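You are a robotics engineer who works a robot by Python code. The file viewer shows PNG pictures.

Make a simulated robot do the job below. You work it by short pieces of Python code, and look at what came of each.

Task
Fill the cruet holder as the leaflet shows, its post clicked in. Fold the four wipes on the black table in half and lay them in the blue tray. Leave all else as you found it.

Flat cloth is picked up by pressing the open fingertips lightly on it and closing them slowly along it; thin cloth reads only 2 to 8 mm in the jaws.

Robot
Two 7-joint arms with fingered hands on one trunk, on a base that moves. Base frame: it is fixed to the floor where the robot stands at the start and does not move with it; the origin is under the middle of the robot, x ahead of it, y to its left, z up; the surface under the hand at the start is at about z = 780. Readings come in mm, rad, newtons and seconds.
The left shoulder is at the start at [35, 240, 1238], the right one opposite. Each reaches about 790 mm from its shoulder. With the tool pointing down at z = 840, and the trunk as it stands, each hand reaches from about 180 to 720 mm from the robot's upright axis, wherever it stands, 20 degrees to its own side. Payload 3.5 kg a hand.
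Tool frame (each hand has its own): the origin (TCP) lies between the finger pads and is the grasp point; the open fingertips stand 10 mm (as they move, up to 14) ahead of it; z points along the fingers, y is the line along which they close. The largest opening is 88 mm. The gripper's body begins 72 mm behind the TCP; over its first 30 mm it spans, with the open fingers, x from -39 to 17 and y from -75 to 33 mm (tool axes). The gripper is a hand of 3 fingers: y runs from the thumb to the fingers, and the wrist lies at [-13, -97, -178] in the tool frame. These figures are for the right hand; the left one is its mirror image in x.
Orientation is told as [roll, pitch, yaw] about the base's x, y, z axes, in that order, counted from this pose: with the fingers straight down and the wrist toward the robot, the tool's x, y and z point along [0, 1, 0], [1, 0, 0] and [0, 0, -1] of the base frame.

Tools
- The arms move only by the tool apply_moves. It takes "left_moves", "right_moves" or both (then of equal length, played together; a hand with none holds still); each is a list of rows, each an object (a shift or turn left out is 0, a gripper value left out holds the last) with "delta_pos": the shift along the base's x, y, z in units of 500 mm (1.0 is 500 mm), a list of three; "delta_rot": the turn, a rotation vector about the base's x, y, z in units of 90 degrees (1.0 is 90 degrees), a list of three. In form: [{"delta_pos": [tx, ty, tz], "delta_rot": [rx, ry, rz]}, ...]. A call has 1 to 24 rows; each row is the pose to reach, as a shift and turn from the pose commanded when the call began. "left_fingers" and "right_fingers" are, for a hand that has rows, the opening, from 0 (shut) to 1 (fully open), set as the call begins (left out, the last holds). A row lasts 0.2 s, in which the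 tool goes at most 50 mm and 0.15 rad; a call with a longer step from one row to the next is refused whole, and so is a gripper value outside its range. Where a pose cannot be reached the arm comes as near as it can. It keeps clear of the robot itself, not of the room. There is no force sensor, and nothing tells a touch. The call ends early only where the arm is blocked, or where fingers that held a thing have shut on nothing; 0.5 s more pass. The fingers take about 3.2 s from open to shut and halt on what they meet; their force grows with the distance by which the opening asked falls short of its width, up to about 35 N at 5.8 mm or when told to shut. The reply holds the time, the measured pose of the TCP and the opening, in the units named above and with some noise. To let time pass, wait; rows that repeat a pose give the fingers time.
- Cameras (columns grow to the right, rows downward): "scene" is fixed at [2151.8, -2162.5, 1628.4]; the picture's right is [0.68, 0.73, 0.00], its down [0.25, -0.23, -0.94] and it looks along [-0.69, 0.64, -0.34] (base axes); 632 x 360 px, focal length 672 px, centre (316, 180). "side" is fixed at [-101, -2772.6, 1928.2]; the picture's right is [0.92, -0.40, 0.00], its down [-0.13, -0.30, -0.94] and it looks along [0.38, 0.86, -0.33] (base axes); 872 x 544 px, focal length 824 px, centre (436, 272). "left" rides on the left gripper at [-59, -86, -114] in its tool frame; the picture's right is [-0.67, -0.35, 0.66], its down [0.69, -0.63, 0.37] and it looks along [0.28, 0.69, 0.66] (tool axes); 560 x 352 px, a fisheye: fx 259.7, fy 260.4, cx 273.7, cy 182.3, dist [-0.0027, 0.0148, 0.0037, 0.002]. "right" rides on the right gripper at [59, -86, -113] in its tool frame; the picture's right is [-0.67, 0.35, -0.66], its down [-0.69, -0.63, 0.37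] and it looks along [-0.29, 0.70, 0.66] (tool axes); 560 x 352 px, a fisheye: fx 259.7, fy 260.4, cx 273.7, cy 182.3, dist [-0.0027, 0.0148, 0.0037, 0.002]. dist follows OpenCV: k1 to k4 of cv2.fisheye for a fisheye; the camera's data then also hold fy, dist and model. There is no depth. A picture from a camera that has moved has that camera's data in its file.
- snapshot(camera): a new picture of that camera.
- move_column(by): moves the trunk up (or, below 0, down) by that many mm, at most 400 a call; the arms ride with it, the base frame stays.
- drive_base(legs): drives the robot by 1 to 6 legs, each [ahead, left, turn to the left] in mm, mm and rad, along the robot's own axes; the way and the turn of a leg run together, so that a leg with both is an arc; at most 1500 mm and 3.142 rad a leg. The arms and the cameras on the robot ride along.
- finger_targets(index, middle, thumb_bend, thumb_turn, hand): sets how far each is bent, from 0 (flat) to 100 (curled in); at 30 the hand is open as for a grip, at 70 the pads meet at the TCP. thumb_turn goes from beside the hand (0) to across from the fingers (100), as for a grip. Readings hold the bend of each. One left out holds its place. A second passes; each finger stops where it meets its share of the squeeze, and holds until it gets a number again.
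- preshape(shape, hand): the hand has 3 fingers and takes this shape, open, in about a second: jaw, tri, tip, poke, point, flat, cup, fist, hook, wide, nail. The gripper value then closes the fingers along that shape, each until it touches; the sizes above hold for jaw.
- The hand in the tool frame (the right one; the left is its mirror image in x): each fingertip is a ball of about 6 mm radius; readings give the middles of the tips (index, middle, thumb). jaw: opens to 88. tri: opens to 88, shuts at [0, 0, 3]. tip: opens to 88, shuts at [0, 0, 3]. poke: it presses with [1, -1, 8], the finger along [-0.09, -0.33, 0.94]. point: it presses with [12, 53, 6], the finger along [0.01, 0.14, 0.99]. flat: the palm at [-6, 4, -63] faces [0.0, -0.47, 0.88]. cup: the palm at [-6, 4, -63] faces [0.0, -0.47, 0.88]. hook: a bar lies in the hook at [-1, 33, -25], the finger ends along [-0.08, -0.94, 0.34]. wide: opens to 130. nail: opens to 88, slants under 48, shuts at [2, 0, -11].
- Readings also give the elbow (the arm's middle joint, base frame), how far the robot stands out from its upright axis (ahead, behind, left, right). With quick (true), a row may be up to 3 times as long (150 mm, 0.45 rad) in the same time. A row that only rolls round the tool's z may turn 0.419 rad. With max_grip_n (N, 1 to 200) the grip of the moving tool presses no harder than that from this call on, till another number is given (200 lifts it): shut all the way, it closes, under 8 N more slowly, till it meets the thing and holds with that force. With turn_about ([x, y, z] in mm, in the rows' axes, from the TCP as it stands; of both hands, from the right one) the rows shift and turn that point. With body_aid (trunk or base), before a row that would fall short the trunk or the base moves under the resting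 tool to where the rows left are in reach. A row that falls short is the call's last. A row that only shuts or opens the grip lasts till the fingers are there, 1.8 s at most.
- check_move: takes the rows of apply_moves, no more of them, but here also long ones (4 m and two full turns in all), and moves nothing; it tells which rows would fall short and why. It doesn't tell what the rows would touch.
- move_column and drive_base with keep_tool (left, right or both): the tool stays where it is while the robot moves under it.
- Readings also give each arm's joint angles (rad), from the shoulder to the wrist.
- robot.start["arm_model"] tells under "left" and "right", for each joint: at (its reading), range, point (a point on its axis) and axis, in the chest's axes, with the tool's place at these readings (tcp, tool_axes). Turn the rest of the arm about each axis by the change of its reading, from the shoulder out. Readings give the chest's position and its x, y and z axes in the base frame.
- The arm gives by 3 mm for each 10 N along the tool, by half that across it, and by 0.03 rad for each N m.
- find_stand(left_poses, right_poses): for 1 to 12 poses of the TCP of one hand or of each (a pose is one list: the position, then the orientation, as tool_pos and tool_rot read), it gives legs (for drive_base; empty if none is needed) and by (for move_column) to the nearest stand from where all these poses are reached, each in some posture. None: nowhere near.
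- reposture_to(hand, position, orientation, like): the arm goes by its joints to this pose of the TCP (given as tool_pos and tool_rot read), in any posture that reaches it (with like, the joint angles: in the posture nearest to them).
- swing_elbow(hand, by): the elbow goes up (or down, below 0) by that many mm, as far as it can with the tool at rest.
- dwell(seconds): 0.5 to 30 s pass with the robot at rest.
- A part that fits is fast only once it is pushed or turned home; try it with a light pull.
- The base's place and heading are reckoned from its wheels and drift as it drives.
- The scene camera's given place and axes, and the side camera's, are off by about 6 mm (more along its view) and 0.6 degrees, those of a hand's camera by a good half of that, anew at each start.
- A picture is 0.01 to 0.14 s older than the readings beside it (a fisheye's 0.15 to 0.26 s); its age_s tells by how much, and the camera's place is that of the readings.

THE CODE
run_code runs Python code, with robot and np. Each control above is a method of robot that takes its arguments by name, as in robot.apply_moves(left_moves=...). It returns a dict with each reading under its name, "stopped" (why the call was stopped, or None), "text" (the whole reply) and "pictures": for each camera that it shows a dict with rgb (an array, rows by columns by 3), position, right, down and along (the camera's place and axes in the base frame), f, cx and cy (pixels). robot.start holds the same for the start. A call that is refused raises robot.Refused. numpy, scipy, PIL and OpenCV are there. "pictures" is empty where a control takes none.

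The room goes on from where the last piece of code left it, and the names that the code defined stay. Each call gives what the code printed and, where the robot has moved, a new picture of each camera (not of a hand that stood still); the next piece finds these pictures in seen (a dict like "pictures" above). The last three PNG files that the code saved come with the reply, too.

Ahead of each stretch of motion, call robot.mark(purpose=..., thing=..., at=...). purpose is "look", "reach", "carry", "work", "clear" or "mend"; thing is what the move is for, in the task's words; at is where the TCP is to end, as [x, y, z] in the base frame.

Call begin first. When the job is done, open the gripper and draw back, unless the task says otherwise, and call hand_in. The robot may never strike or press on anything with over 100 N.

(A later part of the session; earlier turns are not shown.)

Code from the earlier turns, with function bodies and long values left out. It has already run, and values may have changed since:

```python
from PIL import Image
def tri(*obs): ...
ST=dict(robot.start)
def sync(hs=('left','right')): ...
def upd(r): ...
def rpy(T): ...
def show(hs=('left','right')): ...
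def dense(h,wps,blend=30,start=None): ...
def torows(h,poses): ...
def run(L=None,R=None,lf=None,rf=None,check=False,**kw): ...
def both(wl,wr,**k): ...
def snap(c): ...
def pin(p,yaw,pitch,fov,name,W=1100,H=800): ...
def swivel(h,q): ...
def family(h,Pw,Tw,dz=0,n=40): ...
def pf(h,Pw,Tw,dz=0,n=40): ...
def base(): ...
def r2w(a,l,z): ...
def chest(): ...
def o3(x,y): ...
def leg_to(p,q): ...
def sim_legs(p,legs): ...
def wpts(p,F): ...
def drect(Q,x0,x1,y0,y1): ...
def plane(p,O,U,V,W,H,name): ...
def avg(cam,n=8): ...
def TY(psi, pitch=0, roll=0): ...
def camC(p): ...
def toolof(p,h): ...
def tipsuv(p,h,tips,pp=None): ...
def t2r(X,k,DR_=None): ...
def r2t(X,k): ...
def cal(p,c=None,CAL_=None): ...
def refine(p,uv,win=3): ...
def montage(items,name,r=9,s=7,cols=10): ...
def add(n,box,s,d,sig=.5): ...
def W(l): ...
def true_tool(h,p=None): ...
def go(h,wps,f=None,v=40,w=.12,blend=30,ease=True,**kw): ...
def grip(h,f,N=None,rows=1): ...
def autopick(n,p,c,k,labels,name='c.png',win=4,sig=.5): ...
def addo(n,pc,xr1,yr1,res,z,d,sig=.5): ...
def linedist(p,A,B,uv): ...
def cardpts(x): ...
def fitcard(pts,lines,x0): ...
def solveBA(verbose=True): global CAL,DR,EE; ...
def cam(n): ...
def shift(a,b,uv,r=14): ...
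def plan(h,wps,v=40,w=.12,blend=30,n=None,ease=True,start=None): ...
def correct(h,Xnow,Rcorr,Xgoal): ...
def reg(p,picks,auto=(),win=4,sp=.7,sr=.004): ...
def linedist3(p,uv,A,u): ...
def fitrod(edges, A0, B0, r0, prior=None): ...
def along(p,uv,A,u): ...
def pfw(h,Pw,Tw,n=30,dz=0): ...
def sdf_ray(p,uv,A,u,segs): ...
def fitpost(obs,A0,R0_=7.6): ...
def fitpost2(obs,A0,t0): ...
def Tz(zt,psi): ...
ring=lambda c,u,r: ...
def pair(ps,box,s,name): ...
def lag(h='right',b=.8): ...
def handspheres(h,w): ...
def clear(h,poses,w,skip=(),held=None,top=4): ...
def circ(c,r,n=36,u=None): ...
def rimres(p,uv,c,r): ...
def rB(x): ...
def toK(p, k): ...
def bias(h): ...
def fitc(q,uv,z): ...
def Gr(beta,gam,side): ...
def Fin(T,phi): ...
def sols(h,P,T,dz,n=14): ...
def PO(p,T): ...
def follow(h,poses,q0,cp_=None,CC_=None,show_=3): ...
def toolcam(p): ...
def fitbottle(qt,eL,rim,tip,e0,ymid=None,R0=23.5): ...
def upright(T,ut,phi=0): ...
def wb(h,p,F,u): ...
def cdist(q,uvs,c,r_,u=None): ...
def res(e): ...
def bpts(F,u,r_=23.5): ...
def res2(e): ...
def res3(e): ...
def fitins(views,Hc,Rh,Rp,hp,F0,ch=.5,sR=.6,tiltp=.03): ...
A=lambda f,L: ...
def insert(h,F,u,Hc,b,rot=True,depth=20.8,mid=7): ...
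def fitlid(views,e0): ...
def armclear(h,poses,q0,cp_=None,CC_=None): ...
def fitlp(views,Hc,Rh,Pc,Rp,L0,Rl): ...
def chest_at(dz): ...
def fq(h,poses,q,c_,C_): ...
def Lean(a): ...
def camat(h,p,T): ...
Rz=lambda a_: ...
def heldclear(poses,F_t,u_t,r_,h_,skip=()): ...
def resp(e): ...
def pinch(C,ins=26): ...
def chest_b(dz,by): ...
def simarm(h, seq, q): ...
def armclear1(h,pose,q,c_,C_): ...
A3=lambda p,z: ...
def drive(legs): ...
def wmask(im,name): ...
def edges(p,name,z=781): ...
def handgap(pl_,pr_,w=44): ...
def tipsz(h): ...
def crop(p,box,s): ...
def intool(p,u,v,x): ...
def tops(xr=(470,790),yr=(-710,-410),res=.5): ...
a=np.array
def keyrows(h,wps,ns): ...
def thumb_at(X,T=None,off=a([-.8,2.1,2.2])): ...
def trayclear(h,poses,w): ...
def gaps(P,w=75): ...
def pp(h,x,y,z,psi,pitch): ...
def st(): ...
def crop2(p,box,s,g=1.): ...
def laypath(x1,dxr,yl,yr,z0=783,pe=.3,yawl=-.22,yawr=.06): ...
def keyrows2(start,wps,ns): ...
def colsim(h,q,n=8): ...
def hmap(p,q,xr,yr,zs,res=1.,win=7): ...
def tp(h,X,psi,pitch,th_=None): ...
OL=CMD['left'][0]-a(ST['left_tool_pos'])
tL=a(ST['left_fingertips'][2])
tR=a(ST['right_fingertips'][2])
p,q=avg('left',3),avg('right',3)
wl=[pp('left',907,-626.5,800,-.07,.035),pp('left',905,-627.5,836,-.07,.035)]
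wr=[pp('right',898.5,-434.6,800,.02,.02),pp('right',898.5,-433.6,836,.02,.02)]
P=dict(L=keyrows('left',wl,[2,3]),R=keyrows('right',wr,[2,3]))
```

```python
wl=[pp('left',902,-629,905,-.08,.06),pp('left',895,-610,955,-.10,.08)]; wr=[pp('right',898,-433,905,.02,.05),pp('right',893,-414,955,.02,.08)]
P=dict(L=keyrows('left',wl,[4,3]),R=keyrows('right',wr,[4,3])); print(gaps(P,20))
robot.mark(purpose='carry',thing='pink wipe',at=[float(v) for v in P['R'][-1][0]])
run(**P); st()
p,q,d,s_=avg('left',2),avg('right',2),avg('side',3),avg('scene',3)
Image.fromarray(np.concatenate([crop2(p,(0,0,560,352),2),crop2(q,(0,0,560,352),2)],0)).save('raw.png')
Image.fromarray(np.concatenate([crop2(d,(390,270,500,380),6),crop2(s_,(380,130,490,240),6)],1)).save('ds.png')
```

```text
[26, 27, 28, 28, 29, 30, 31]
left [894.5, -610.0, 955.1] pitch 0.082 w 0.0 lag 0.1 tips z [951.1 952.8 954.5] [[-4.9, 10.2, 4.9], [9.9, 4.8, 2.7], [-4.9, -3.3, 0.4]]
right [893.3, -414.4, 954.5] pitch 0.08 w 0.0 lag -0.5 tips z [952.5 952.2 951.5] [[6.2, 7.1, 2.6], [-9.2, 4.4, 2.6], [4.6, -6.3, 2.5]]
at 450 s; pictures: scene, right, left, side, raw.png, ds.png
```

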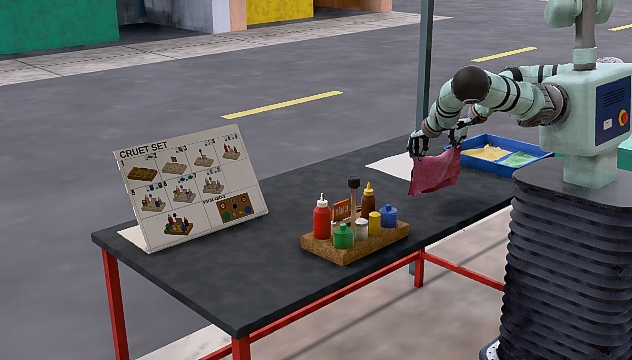

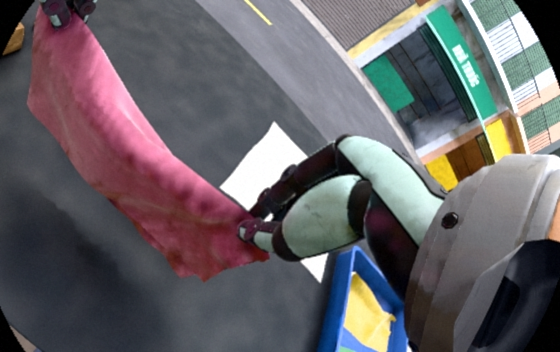

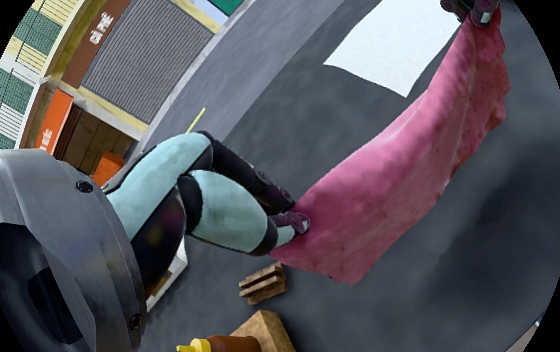

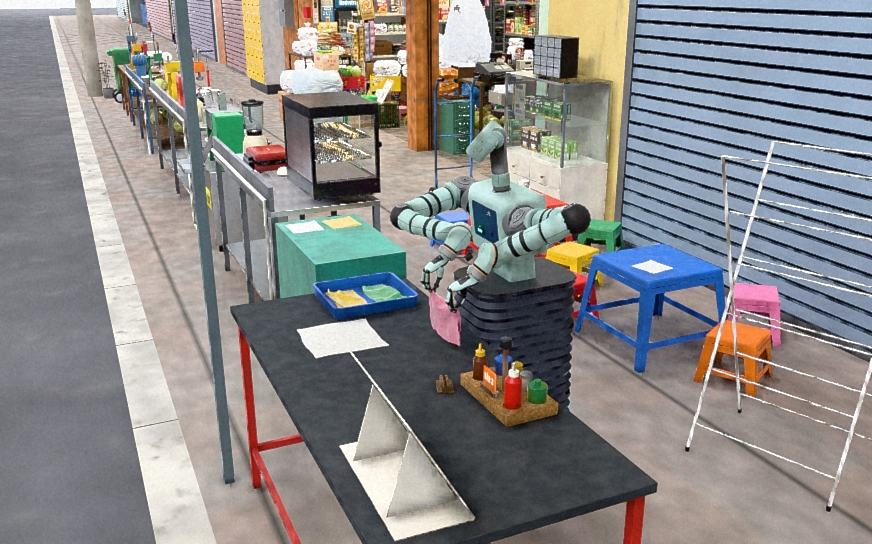

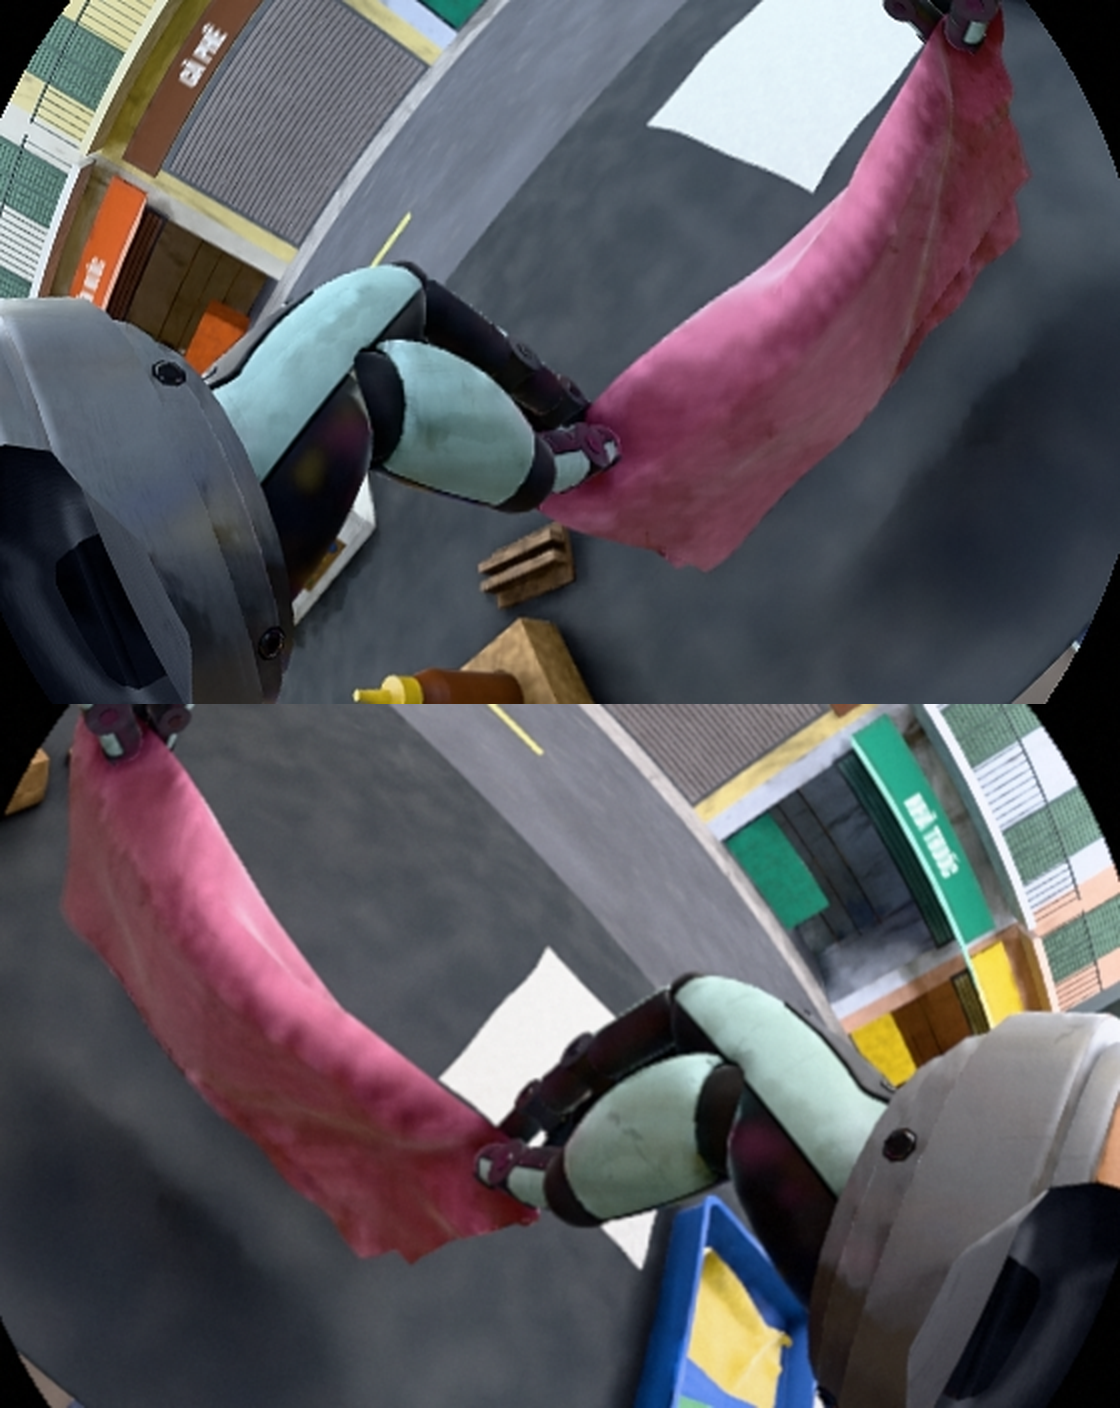

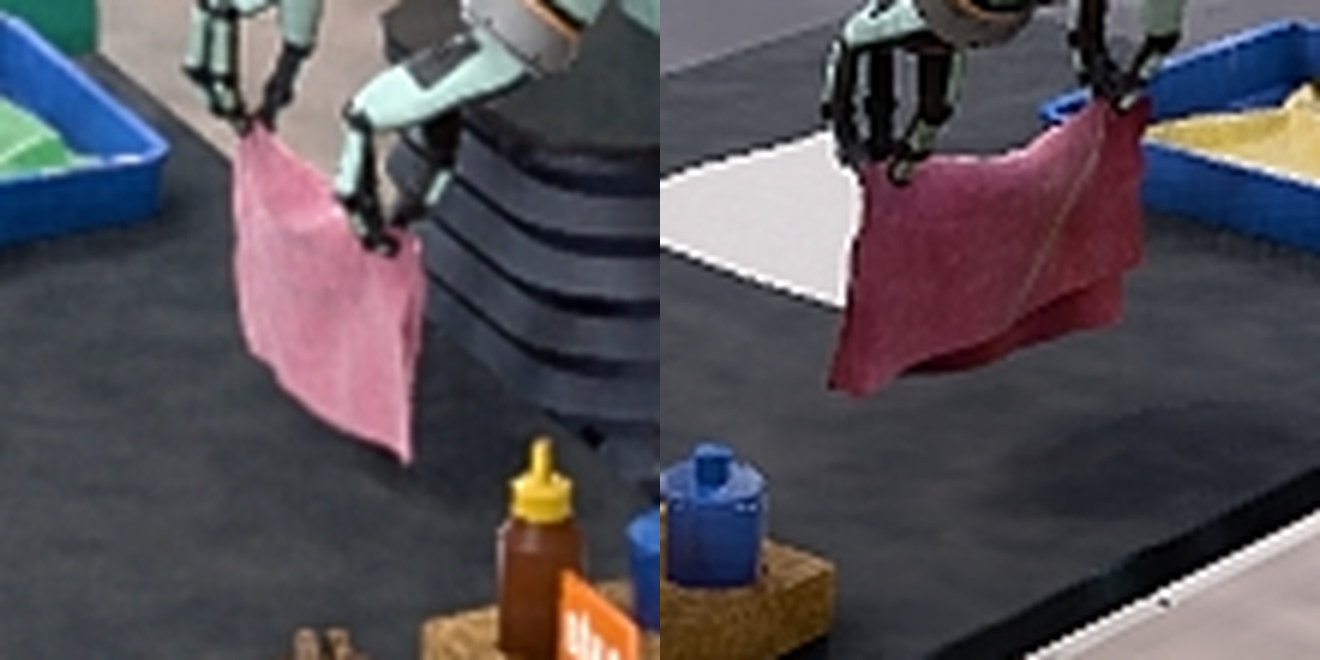

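```python
pc,qc,sc,dc=cal(p),cal(q),cal(s_),cal(d)
for n,o in dict(nearR=[(pc,515,89),(qc,206,279.5),(sc,460.3,174.2)],farR=[(pc,509.5,118),(qc,179,276.5),(sc,456.7,183.7)],L1=[(pc,354,286),(qc,32,104),(sc,413.5,195.5)],L2=[(pc,333,280),(sc,408,194.7),(dc,458,347)]).items():
    X,e=tri(*o); print(n,X.round(1),np.round(e,1)); 
    X,e=tri(*o[:2]); print('   ',X.round(1),np.round(e,1))
print(tipsz('left').round(1),tipsz('right').round(1))
Image.fromarray(np.concatenate([crop2(p,(420,0,560,200),5,.7),crop2(q,(140,150,280,350),5,.7)],1)).save('raw.png')
```

```text
nearR [ 905.8 -381.   846.3] [ 7.2 14.2 21.1]
    [ 899.3 -389.8  852.5] [3.7 3.7]
farR [ 907.2 -396.8  816.7] [ 7.4 12.1 19.4]
    [ 901.3 -404.6  823.4] [2.2 2.2]
L1 [ 911.8 -623.3  844.1] [ 8.5 11.5 17.2]
    [ 896.5 -637.3  827.4] [3.9 3.9]
L2 [ 906.9 -639.4  846.5] [16.3 12.9  5.5]
    [ 904.4 -636.6  847.7] [14.3 14.3]
[[ 884.3 -604.3  951.1]
 [ 888.8 -619.5  952.8]
 [ 898.1 -605.3  954.5]] [[ 886.3 -421.   952.5]
 [ 888.3 -405.4  952.2]
 [ 899.6 -418.7  951.5]]
at 450 s; pictures: raw.png
```

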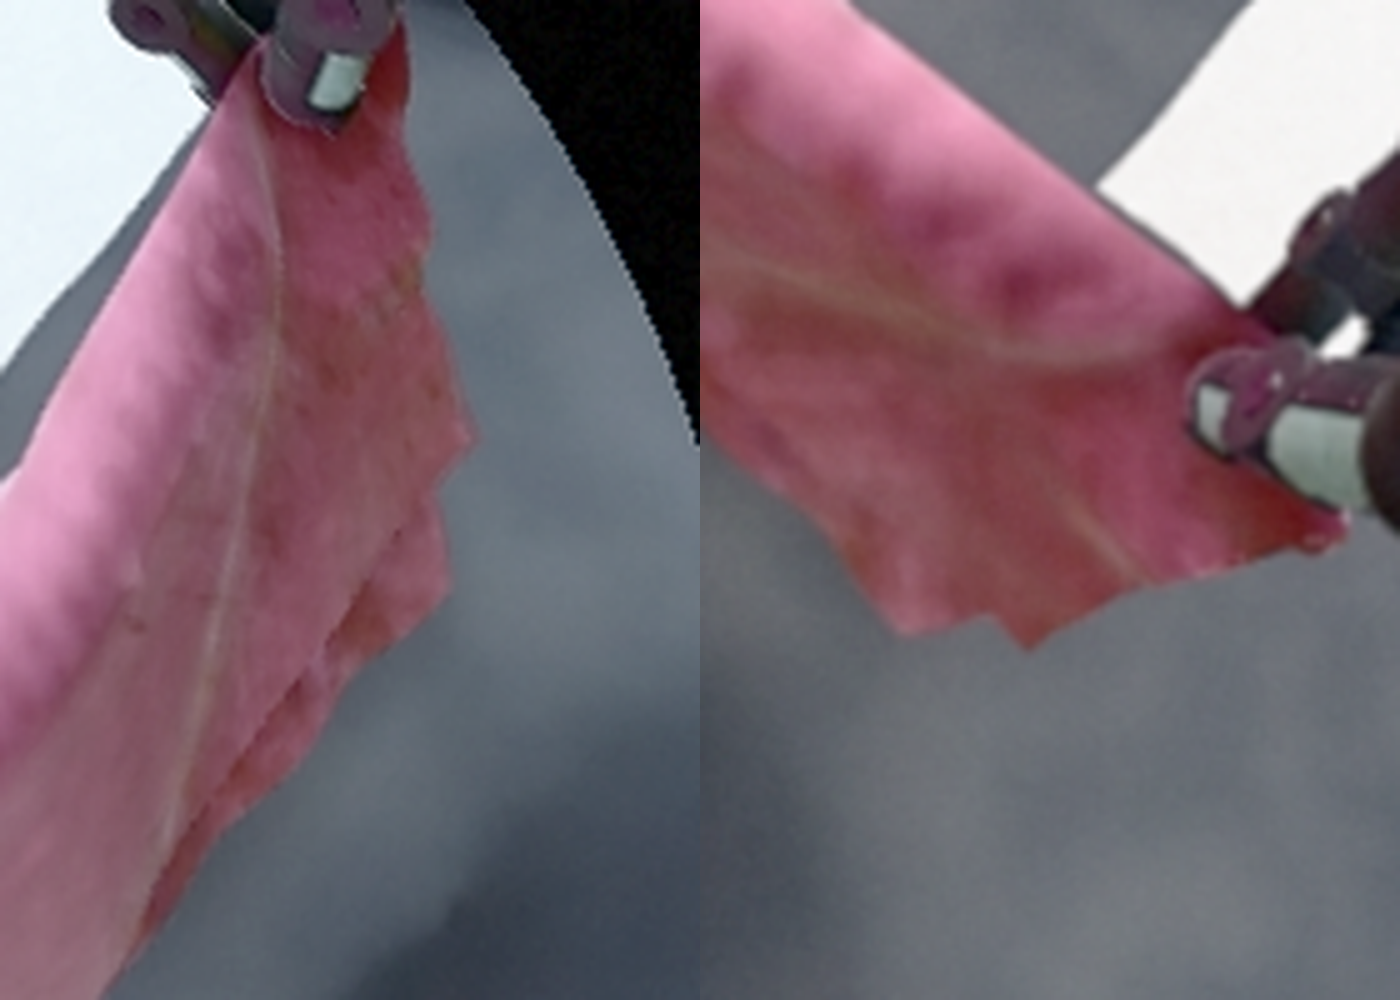

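```python
wl=[pp('left',890,-520,975,-.12,.09),pp('left',893,-90,975,-.22,.1)]; wr=[pp('right',888,-323,975,.02,.09),pp('right',888,108,975,.04,.1)]
P=both(wl,wr,v=42)
print(len(P['L']),gaps(P,20)); print([round(float(np.linalg.norm(l[0]-r[0]))) for l,r in zip(P['L'],P['R'])])
cp,CC=chest(); ql=follow('left',P['L'],ST['left_joint angles']); qr=follow('right',P['R'],ST['right_joint angles'])
run(**P,check=True)
```

```text
15 [32, 33, 34, 36, 37, 37, 40, 41, 43, 44, 46, 47, 48, 49, 49]
[196, 196, 197, 197, 197, 195, 197, 198, 198, 198, 198, 198, 198, 198, 198]
0 [-0.71  1.96  0.55  2.46  0.97 -0.87  1.59] 0.2 0.0 dq 1.77 sw 113 [1184. -791. 1257.]
1 [-1.1   2.08  0.99  2.46  0.99 -0.97  1.73] 5.5 0.01 dq 0.44 sw 114 [1148. -779. 1266.]
2 [-1.1   2.23  1.06  2.46  1.04 -1.06  1.87] 10.6 0.019 dq 0.15 sw 117 [1108. -758. 1276.]
3 [-1.1   2.4   1.12  2.46  1.08 -1.16  2.04] 11.5 0.02 dq 0.17 sw 120 [1067. -729. 1284.]
4 [-1.1   2.52  1.17  2.46  1.13 -1.24  2.16] 8.8 0.019 dq 0.12 sw 122 [1040. -704. 1288.]
5 [-1.1   2.52  1.24  2.46  1.18 -1.21  2.12] 30.7 0.061 dq 0.06 sw 120 [1040. -703. 1290.]
6 [-1.1   2.52  1.28  2.46  1.17 -1.23  2.17] 63.6 0.085 dq 0.04 sw 119 [1040. -702. 1291.]
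7 [-1.1   2.52  1.32  2.46  1.19 -1.19  2.15] 89.7 0.127 dq 0.04 sw 119 [1040. -702. 1292.]
8 [-1.1   2.52  1.36  2.46  1.19 -1.16  2.13] 118.3 0.171 dq 0.04 sw 118 [1041. -701. 1293.]
9 [-1.1   2.52  1.39  2.46  1.2  -1.12  2.11] 146.3 0.213 dq 0.04 sw 118 [1041. -701. 1293.]
10 [-1.1   2.52  1.42  2.46  1.2  -1.08  2.1 ] 176.6 0.255 dq 0.04 sw 117 [1041. -701. 1294.]
11 [-1.1   2.52  1.44  2.46  1.19 -1.04  2.08] 206.1 0.294 dq 0.04 sw 117 [1041. -700. 1295.]
12 [-1.1   2.52  1.46  2.46  1.18 -1.    2.07] 236.3 0.331 dq 0.04 sw 116 [1041. -700. 1295.]
13 [-1.1   2.52  1.47  2.46  1.18 -0.98  2.07] 253.3 0.351 dq 0.02 sw 116 [1041. -700. 1296.]
14 [-1.1   2.52  1.47  2.46  1.18 -0.98  2.07] 255.0 0.353 dq 0.0 sw 116 [1041. -700. 1296.]
0 [ 1.61  0.2  -1.34  1.92  1.64 -2.34  2.79] 0.0 0.0 dq 0.1 sw 93 [ 890. -106. 1139.]
3 [ 1.54  0.59 -1.32  2.33  1.67 -2.36  2.81] 0.0 0.0 dq 0.13 sw 94 [ 885.   12. 1153.]
5 [ 1.03  0.65 -0.89  2.46  1.78 -2.81  2.68] 11.8 0.02 dq 0.48 sw 67 [ 939.   77. 1031.]
6 [ 0.82  0.63 -0.64  2.46  1.71 -2.81  2.4 ] 27.4 0.044 dq 0.29 sw 54 [978.  94. 986.]
7 [ 0.63  0.55 -0.38  2.46  1.64 -2.81  2.08] 37.3 0.059 dq 0.32 sw 41 [1020.   91.  943.]
8 [ 0.5   0.46 -0.11  2.46  1.64 -2.81  1.79] 41.5 0.072 dq 0.29 sw 28 [1054.   81.  916.]
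9 [ 0.4   0.72 -0.    2.46  1.55 -2.37  1.52] 39.7 0.074 dq 0.44 sw 39 [1084.  156.  948.]
10 [ 0.14  1.42 -0.    2.46  1.38 -1.46  1.36] 30.2 0.061 dq 0.91 sw 79 [1150.  265. 1112.]
11 [-1.1   1.83  0.97  2.46  1.05 -0.92  1.5 ] 5.0 0.01 dq 1.25 sw 108 [1184.  258. 1249.]
12 [-1.1   1.7   0.96  2.42  1.12 -0.85  1.27] 0.1 0.0 dq 0.23 sw 104 [1222.  263. 1236.]
14 [-1.1   1.64  0.96  2.37  1.19 -0.8   1.11] 0.0 0.0 dq 0.01 sw 102 [1239.  264. 1229.]
left hand would fall short: row 6, 7, 8, 9, 10, 11, 12, 13, 14, 15 (row 6: joint 1, 2, 4 at its end (1 is at the shoulder); short by 27.0 mm and 0.0 rad; the last pose is in reach with the trunk moved by 100.0 mm; with body_aid the robot looks for a place from which the rows are in reach)
right hand would fall short: row 7, 8, 9, 10, 11, 12, 13, 14, 15 (row 7: joint 4, 6 at its end (1 is at the shoulder); short by 41.0 mm and 0.0 rad; another posture of the arm reaches the last pose; with body_aid the robot looks for a place from which the rows are in reach)
left fingertips at the last pose, as now bent (base frame): [[884.0, -83.0, 971.0], [887.0, -98.0, 974.0], [897.0, -86.0, 974.0]]
right fingertips at the last pose, as now bent (base frame): [[881.0, 101.0, 972.0], [882.0, 116.0, 973.0], [894.0, 103.0, 972.0]]
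at 451 s; pictures: scene, side
```

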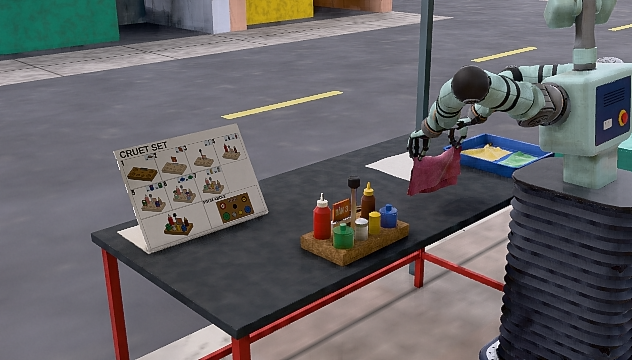

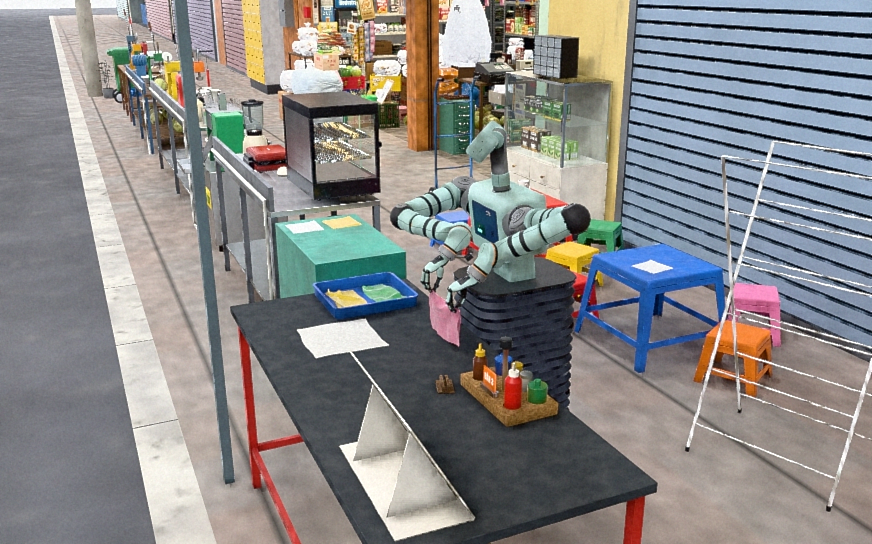

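```python
def carry(xm,z=968,xe=880,ze=955):
    K_=[(850,-585,z-5,-.11),(xm,-480,z,-.13),(xm,-170,z,-.2),(xm+35,-92,z,-.22),(xe,-90,ze,-.22)]
    wl=[pp('left',x,y,zz,ps,.1) for x,y,zz,ps in K_]; wr=[pp('right',x-3,y+198,zz,.03,.1) for x,y,zz,ps in K_]
    n=len(plan('left',wl,v=44,blend=50)); L=plan('left',wl,n=n,blend=50)
    R=[pp('right',*(l[0]-OL+a([-3,198,0])),.03,.1) for l in L]
    return dict(L=L,R=R)
for xm in(790,):
    P=carry(xm); print(len(P['L']),gaps(P,20))
    ql=follow('left',P['L'],ST['left_joint angles'],show_=2); qr=follow('right',P['R'],ST['right_joint angles'],show_=2)
print(ST['left_joint angles'],ST['right_joint angles'])
```

```text
16 [35, 36, 36, 37, 38, 39, 41, 42, 43, 44, 45, 46, 48, 48, 48, 48]
0 [ 0.62  1.87 -0.76  2.46  1.02 -0.89  1.48] 0.2 0.0 dq 0.45 sw 109 [1178. -800. 1237.]
2 [ 0.83  1.44 -0.75  2.36  1.19 -1.37  1.53] 0.1 0.0 dq 0.23 sw 89 [1095. -790. 1145.]
4 [ 1.03  1.11 -0.87  2.27  1.23 -1.68  1.69] 0.0 0.0 dq 0.15 sw 81 [1015. -738. 1103.]
6 [ 1.18  0.83 -0.99  2.19  1.26 -1.91  1.9 ] 0.0 0.0 dq 0.14 sw 78 [ 956. -667. 1087.]
8 [ 1.3   0.57 -1.08  2.03  1.27 -2.02  2.03] 0.0 0.0 dq 0.13 sw 78 [ 920. -588. 1084.]
10 [ 1.4   0.31 -1.13  1.79  1.25 -2.03  2.06] 0.0 0.0 dq 0.13 sw 78 [ 907. -503. 1088.]
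12 [ 1.49  0.06 -1.16  1.58  1.23 -2.05  2.12] 0.0 0.0 dq 0.12 sw 79 [ 916. -426. 1095.]
14 [ 1.48 -0.03 -1.21  1.66  1.3  -2.21  2.33] 0.0 0.0 dq 0.09 sw 79 [ 927. -402. 1085.]
15 [ 1.47 -0.03 -1.22  1.67  1.31 -2.22  2.35] 0.0 0.0 dq 0.02 sw 79 [ 928. -401. 1084.]
0 [ 1.58  0.19 -1.31  1.85  1.54 -2.29  2.67] 0.0 0.0 dq 0.11 sw 90 [ 892. -106. 1128.]
2 [ 1.47  0.42 -1.23  1.95  1.42 -2.18  2.43] 0.0 0.0 dq 0.13 sw 87 [ 885.  -29. 1118.]
4 [ 1.36  0.68 -1.16  2.08  1.35 -2.05  2.23] 0.0 0.0 dq 0.13 sw 85 [ 900.   55. 1115.]
6 [ 1.23  0.97 -1.07  2.24  1.29 -1.88  2.04] 0.0 0.0 dq 0.15 sw 85 [ 942.  140. 1120.]
8 [ 1.07  1.27 -0.96  2.31  1.22 -1.6   1.79] 0.0 0.0 dq 0.15 sw 88 [1006.  208. 1141.]
10 [ 0.89  1.57 -0.87  2.29  1.18 -1.2   1.51] 0.0 0.0 dq 0.21 sw 96 [1080.  249. 1183.]
12 [ 0.7   1.9  -0.86  2.27  1.12 -0.75  1.3 ] 0.0 0.0 dq 0.24 sw 110 [1148.  255. 1250.]
14 [ 0.63  2.13 -1.    2.41  0.75 -0.51  1.54] 0.1 0.0 dq 0.16 sw 123 [1185.  237. 1300.]
15 [ 0.63  2.14 -1.02  2.42  0.72 -0.5   1.56] 0.1 0.001 dq 0.03 sw 124 [1187.  236. 1302.]
[0.972, 1.991, -1.215, 2.517, 0.906, -0.759, 1.491] [1.623, 0.113, -1.34, 1.82, 1.614, -2.327, 2.773]
at 451 s; pictures: none, as the robot has not moved
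```

```python
P=carry(790,xe=870,ze=962)
r=run(**P,check=True)
if r['text'].startswith('every row'):
    robot.mark(purpose='carry',thing='pink wipe',at=[float(v) for v in P['R'][-1][0]])
    r=run(**P); st(); print(ST['left_joint angles'],ST['right_joint angles'])
    p,q=tops((600,1000),(-180,200),0.6)
    Image.fromarray(np.concatenate([crop2(p,(0,0,560,352),2),crop2(q,(0,0,560,352),2)],0)).save('raw.png')
```

```text
every row is in reach
left fingertips at the last pose, as now bent (base frame): [[861.0, -83.0, 958.0], [864.0, -98.0, 961.0], [874.0, -86.0, 961.0]]
right fingertips at the last pose, as now bent (base frame): [[860.0, 101.0, 959.0], [862.0, 116.0, 960.0], [873.0, 103.0, 959.0]]
left [869.7, -90.4, 962.0] pitch 0.106 w 0.0 lag 0.0 tips z [957.4 959.8 961.2] [[-5.1, 9.6, 5.6], [9.9, 4.8, 2.7], [-4.9, -3.3, 0.4]]
right [867.0, 107.0, 961.6] pitch 0.099 w 0.0 lag -0.4 tips z [959.7 959.4 958.5] [[6.2, 7.1, 2.6], [-9.2, 4.4, 2.6], [4.6, -6.3, 2.5]]
[1.641, 0.054, -1.318, 1.686, 1.388, -2.059, 2.386] [0.677, 2.115, -0.995, 2.424, 0.836, -0.557, 1.496]
at 455 s; pictures: scene, right, left, side, h.png, raw.png
```

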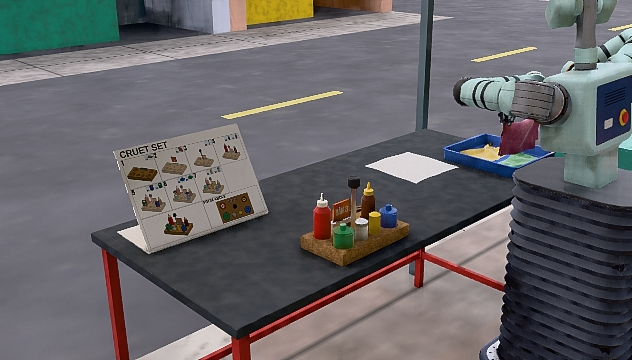

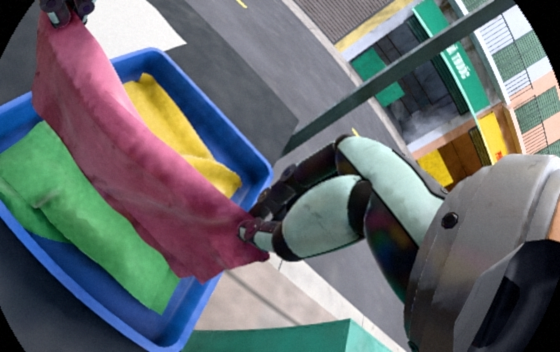

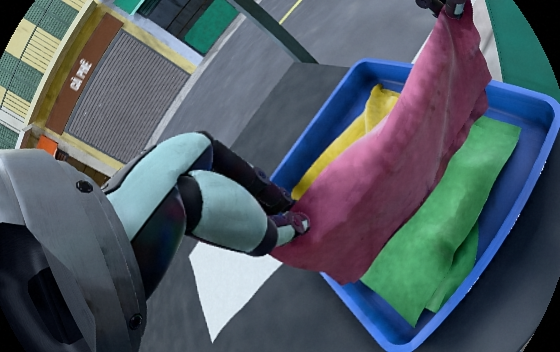

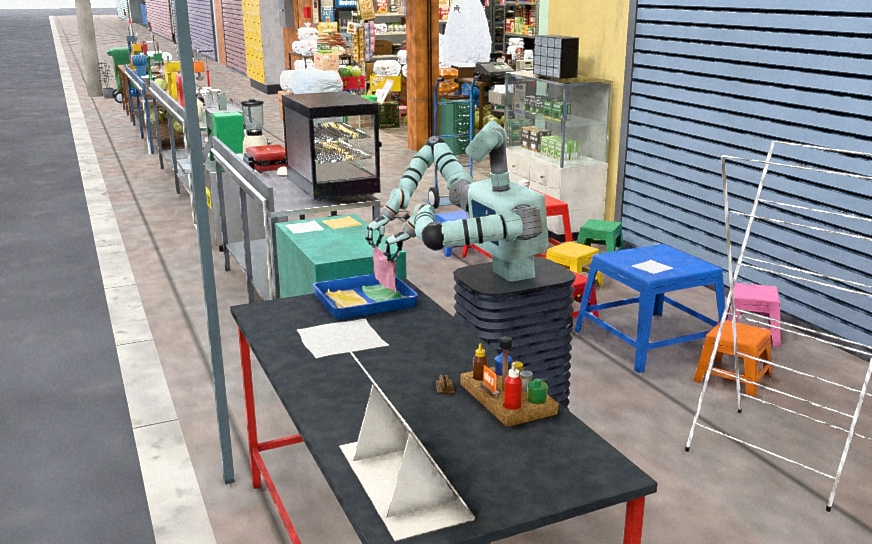

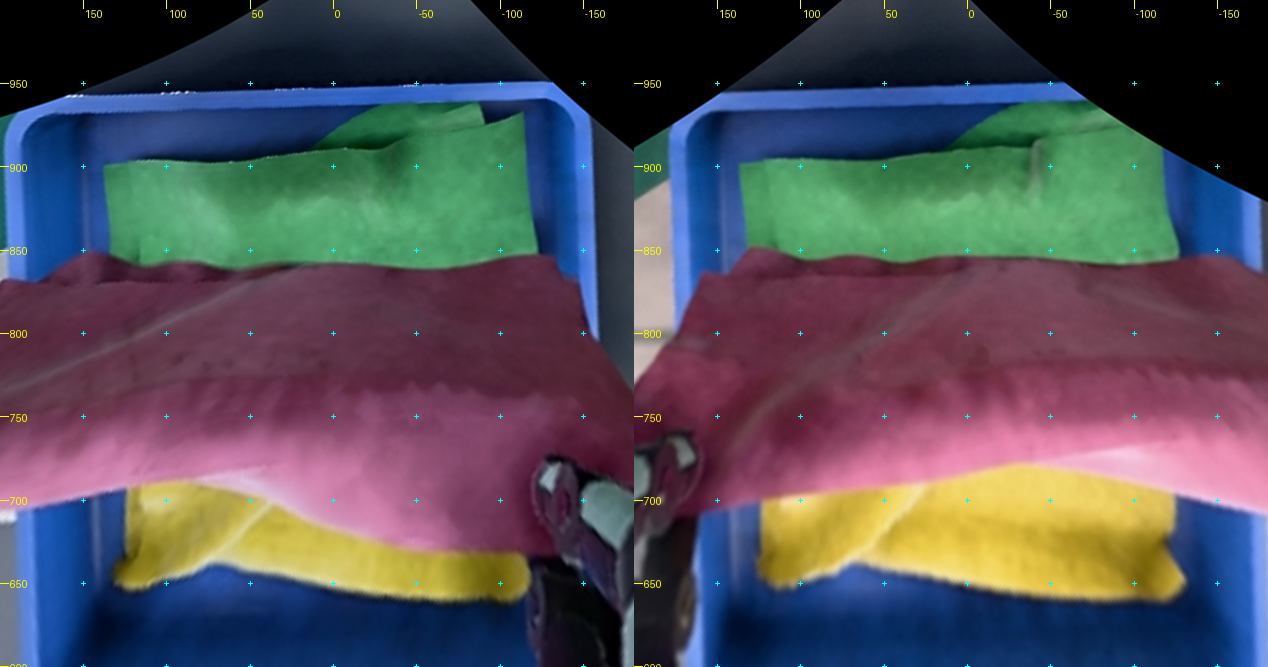

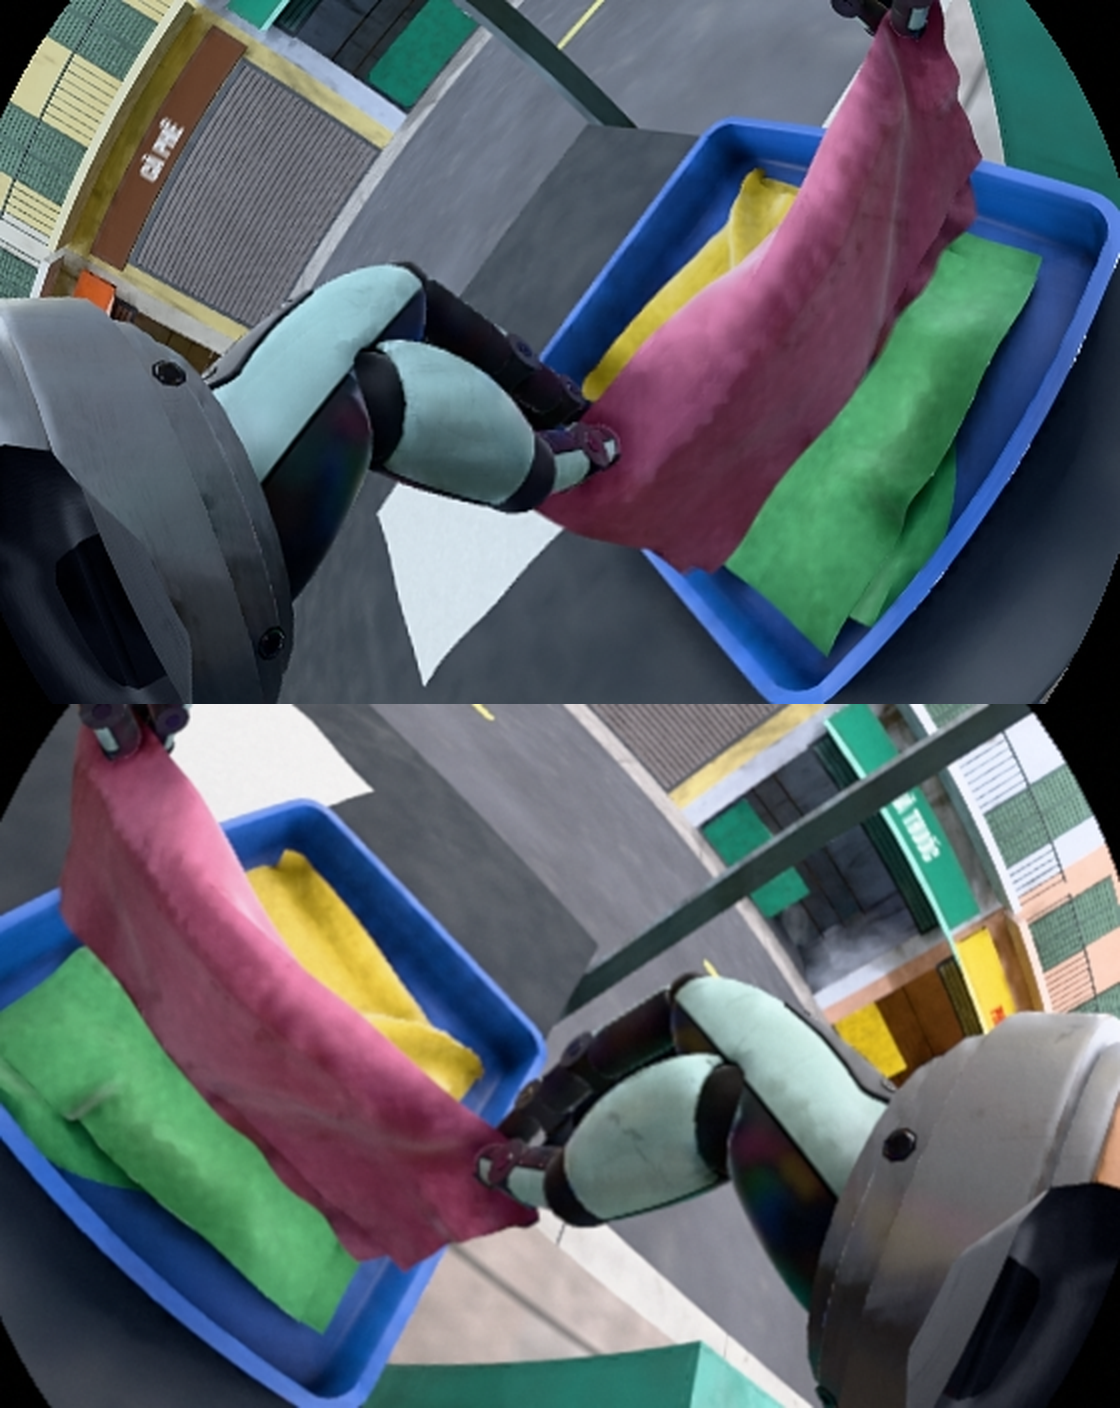

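```python
KL=[(900,955,.05),(921,934,.03),(920,918,.03),(912,912,.04),(900,907,.06),(880,896,.09),(860,878,.13),(840,854,.18),(821,830,.23),(807,814,.28)]
KR=[(895,952,.04),(916,929,0),(916,912,0),(911,899,.0),(915,886,.01),(892,877,.06),(870,862,.12),(850,841,.18),(834,821,.24),(826,811,.28)]
def mk(KL,KR,yl=-90,yr=107.5,yawl=-.22,yawr=.06):
    wl=[pp('left',x,yl+.033*(x-870),z,yawl,p_) for x,z,p_ in KL]; wr=[pp('right',x,yr+.033*(x-870),z,yawr,p_) for x,z,p_ in KR]
    return wl,wr
wl,wr=mk(KL,KR); ns=[1,2,1,1,2,2,2,2,2,2]
P=dict(L=keyrows('left',wl,ns),R=keyrows('right',wr,ns))
print(gaps(P,30),[round(float(np.linalg.norm(l[0]-r[0]))) for l,r in zip(P['L'],P['R'])])
cp,CC=chest(); follow('left',P['L'],ST['left_joint angles'],show_=2); follow('right',P['R'],ST['right_joint angles'],show_=2)
trayclear('left',P['L'],30); trayclear('right',P['R'],30)
r=run(**P,check=True)
```

```text
[49, 49, 49, 49, 49, 49, 50, 51, 51, 52, 52, 53, 54, 54, 55, 56, 57] [197, 197, 197, 197, 198, 198, 199, 199, 199, 199, 199, 198, 198, 198, 198, 199, 199]
0 [ 1.64  0.02 -1.33  1.71  1.46 -2.1   2.46] 0.0 0.0 dq 0.08 sw 92 [ 917. -395. 1133.]
2 [ 1.62 -0.01 -1.37  1.73  1.46 -2.11  2.53] 0.2 0.0 dq 0.03 sw 92 [ 921. -389. 1123.]
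4 [ 1.57 -0.02 -1.41  1.7   1.37 -2.06  2.48] 0.2 0.001 dq 0.04 sw 91 [ 923. -392. 1108.]
6 [ 1.56 -0.01 -1.42  1.67  1.32 -2.02  2.44] 0.1 0.0 dq 0.03 sw 91 [ 922. -395. 1105.]
8 [ 1.54 -0.   -1.44  1.63  1.23 -1.95  2.38] 0.0 0.0 dq 0.04 sw 91 [ 922. -400. 1099.]
10 [ 1.51  0.   -1.49  1.57  1.12 -1.86  2.33] 0.0 0.0 dq 0.05 sw 92 [ 924. -403. 1090.]
12 [ 1.48 -0.01 -1.55  1.49  0.99 -1.75  2.3 ] 0.0 0.0 dq 0.06 sw 94 [ 927. -403. 1080.]
14 [ 1.45 -0.03 -1.61  1.4   0.88 -1.65  2.29] 0.0 0.0 dq 0.06 sw 95 [ 931. -401. 1070.]
16 [ 1.43 -0.05 -1.66  1.33  0.79 -1.59  2.3 ] 0.0 0.0 dq 0.05 sw 97 [ 936. -398. 1062.]
0 [ 0.64  2.17 -1.03  2.45  0.84 -0.48  1.43] 0.0 0.0 dq 0.07 sw 125 [1192.  237. 1308.]
2 [ 0.28  2.22 -0.8   2.46  0.53 -0.43  1.74] 0.2 0.001 dq 0.31 sw 134 [1174.  226. 1324.]
4 [ 0.25  2.08 -0.8   2.42  0.51 -0.52  1.71] 0.0 0.0 dq 0.07 sw 129 [1165.  246. 1287.]
6 [ 0.25  2.04 -0.84  2.42  0.42 -0.55  1.78] 0.3 0.0 dq 0.05 sw 129 [1164.  251. 1275.]
8 [ 0.26  1.94 -0.83  2.36  0.41 -0.59  1.75] 0.0 0.0 dq 0.05 sw 124 [1160.  261. 1248.]
10 [ 0.26  1.83 -0.82  2.29  0.33 -0.62  1.76] 0.0 0.0 dq 0.06 sw 120 [1155.  268. 1215.]
12 [ 0.25  1.7  -0.82  2.21  0.23 -0.64  1.77] 0.0 0.0 dq 0.06 sw 115 [1151.  273. 1178.]
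14 [ 0.22  1.59 -0.8   2.12  0.1  -0.63  1.8 ] 0.0 0.0 dq 0.06 sw 111 [1150.  273. 1144.]
16 [ 0.19  1.53 -0.78  2.08  0.01 -0.63  1.82] 0.2 0.001 dq 0.04 sw 108 [1152.  272. 1125.]
left tray wall (26, 16, [-0.0, -31.0, -30.0, 11.0])
right tray wall (29, 16, [-9.0, 25.0, -6.0, 7.0])
every row is in reach
left fingertips at the last pose, as now bent (base frame): [[797.0, -85.0, 811.0], [800.0, -100.0, 814.0], [811.0, -88.0, 812.0]]
right fingertips at the last pose, as now bent (base frame): [[819.0, 99.0, 810.0], [820.0, 114.0, 810.0], [832.0, 101.0, 807.0]]
at 456 s; pictures: scene, side
```

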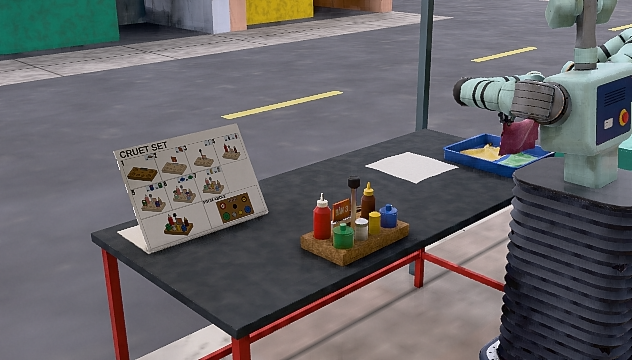

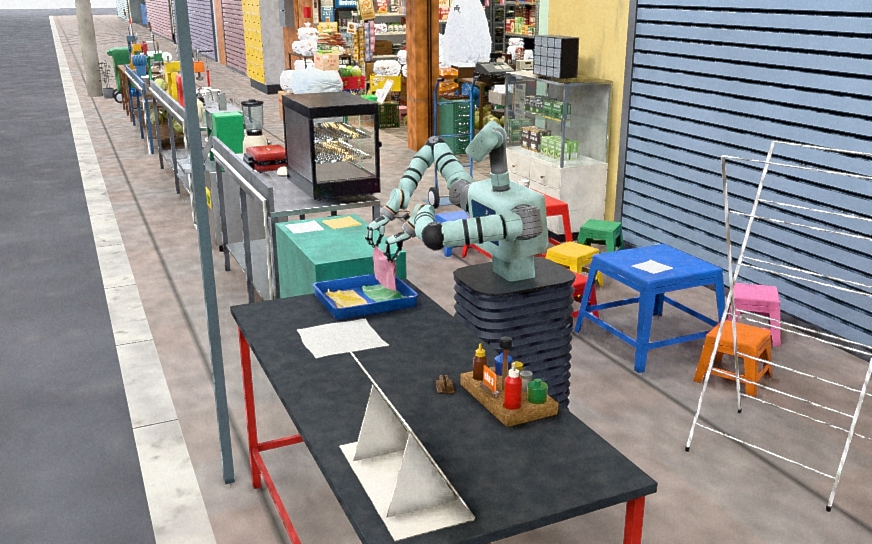

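```python
PP=P
robot.mark(purpose='carry',thing='pink wipe',at=[float(v) for v in PP['R'][-1][0]])
run(L=PP['L'][:7],R=PP['R'][:7]); st()
p,q=tops((740,1000),(-180,200),0.6)
Image.fromarray(np.concatenate([crop2(p,(0,0,560,352),2),crop2(q,(0,0,560,352),2)],0)).save('raw.png')
```

```text
left [900.6, -89.4, 907.0] pitch 0.063 w 0.0 lag 0.0 tips z [902.  904.6 906.4] [[-5.1, 9.6, 5.6], [9.9, 4.8, 2.7], [-4.9, -3.3, 0.4]]
right [915.8, 108.3, 885.7] pitch 0.007 w 0.0 lag -0.3 tips z [883.2 883.1 883.2] [[6.2, 7.1, 2.6], [-9.2, 4.4, 2.6], [4.6, -6.3, 2.5]]
at 458 s; pictures: scene, right, left, side, h.png, raw.png
```

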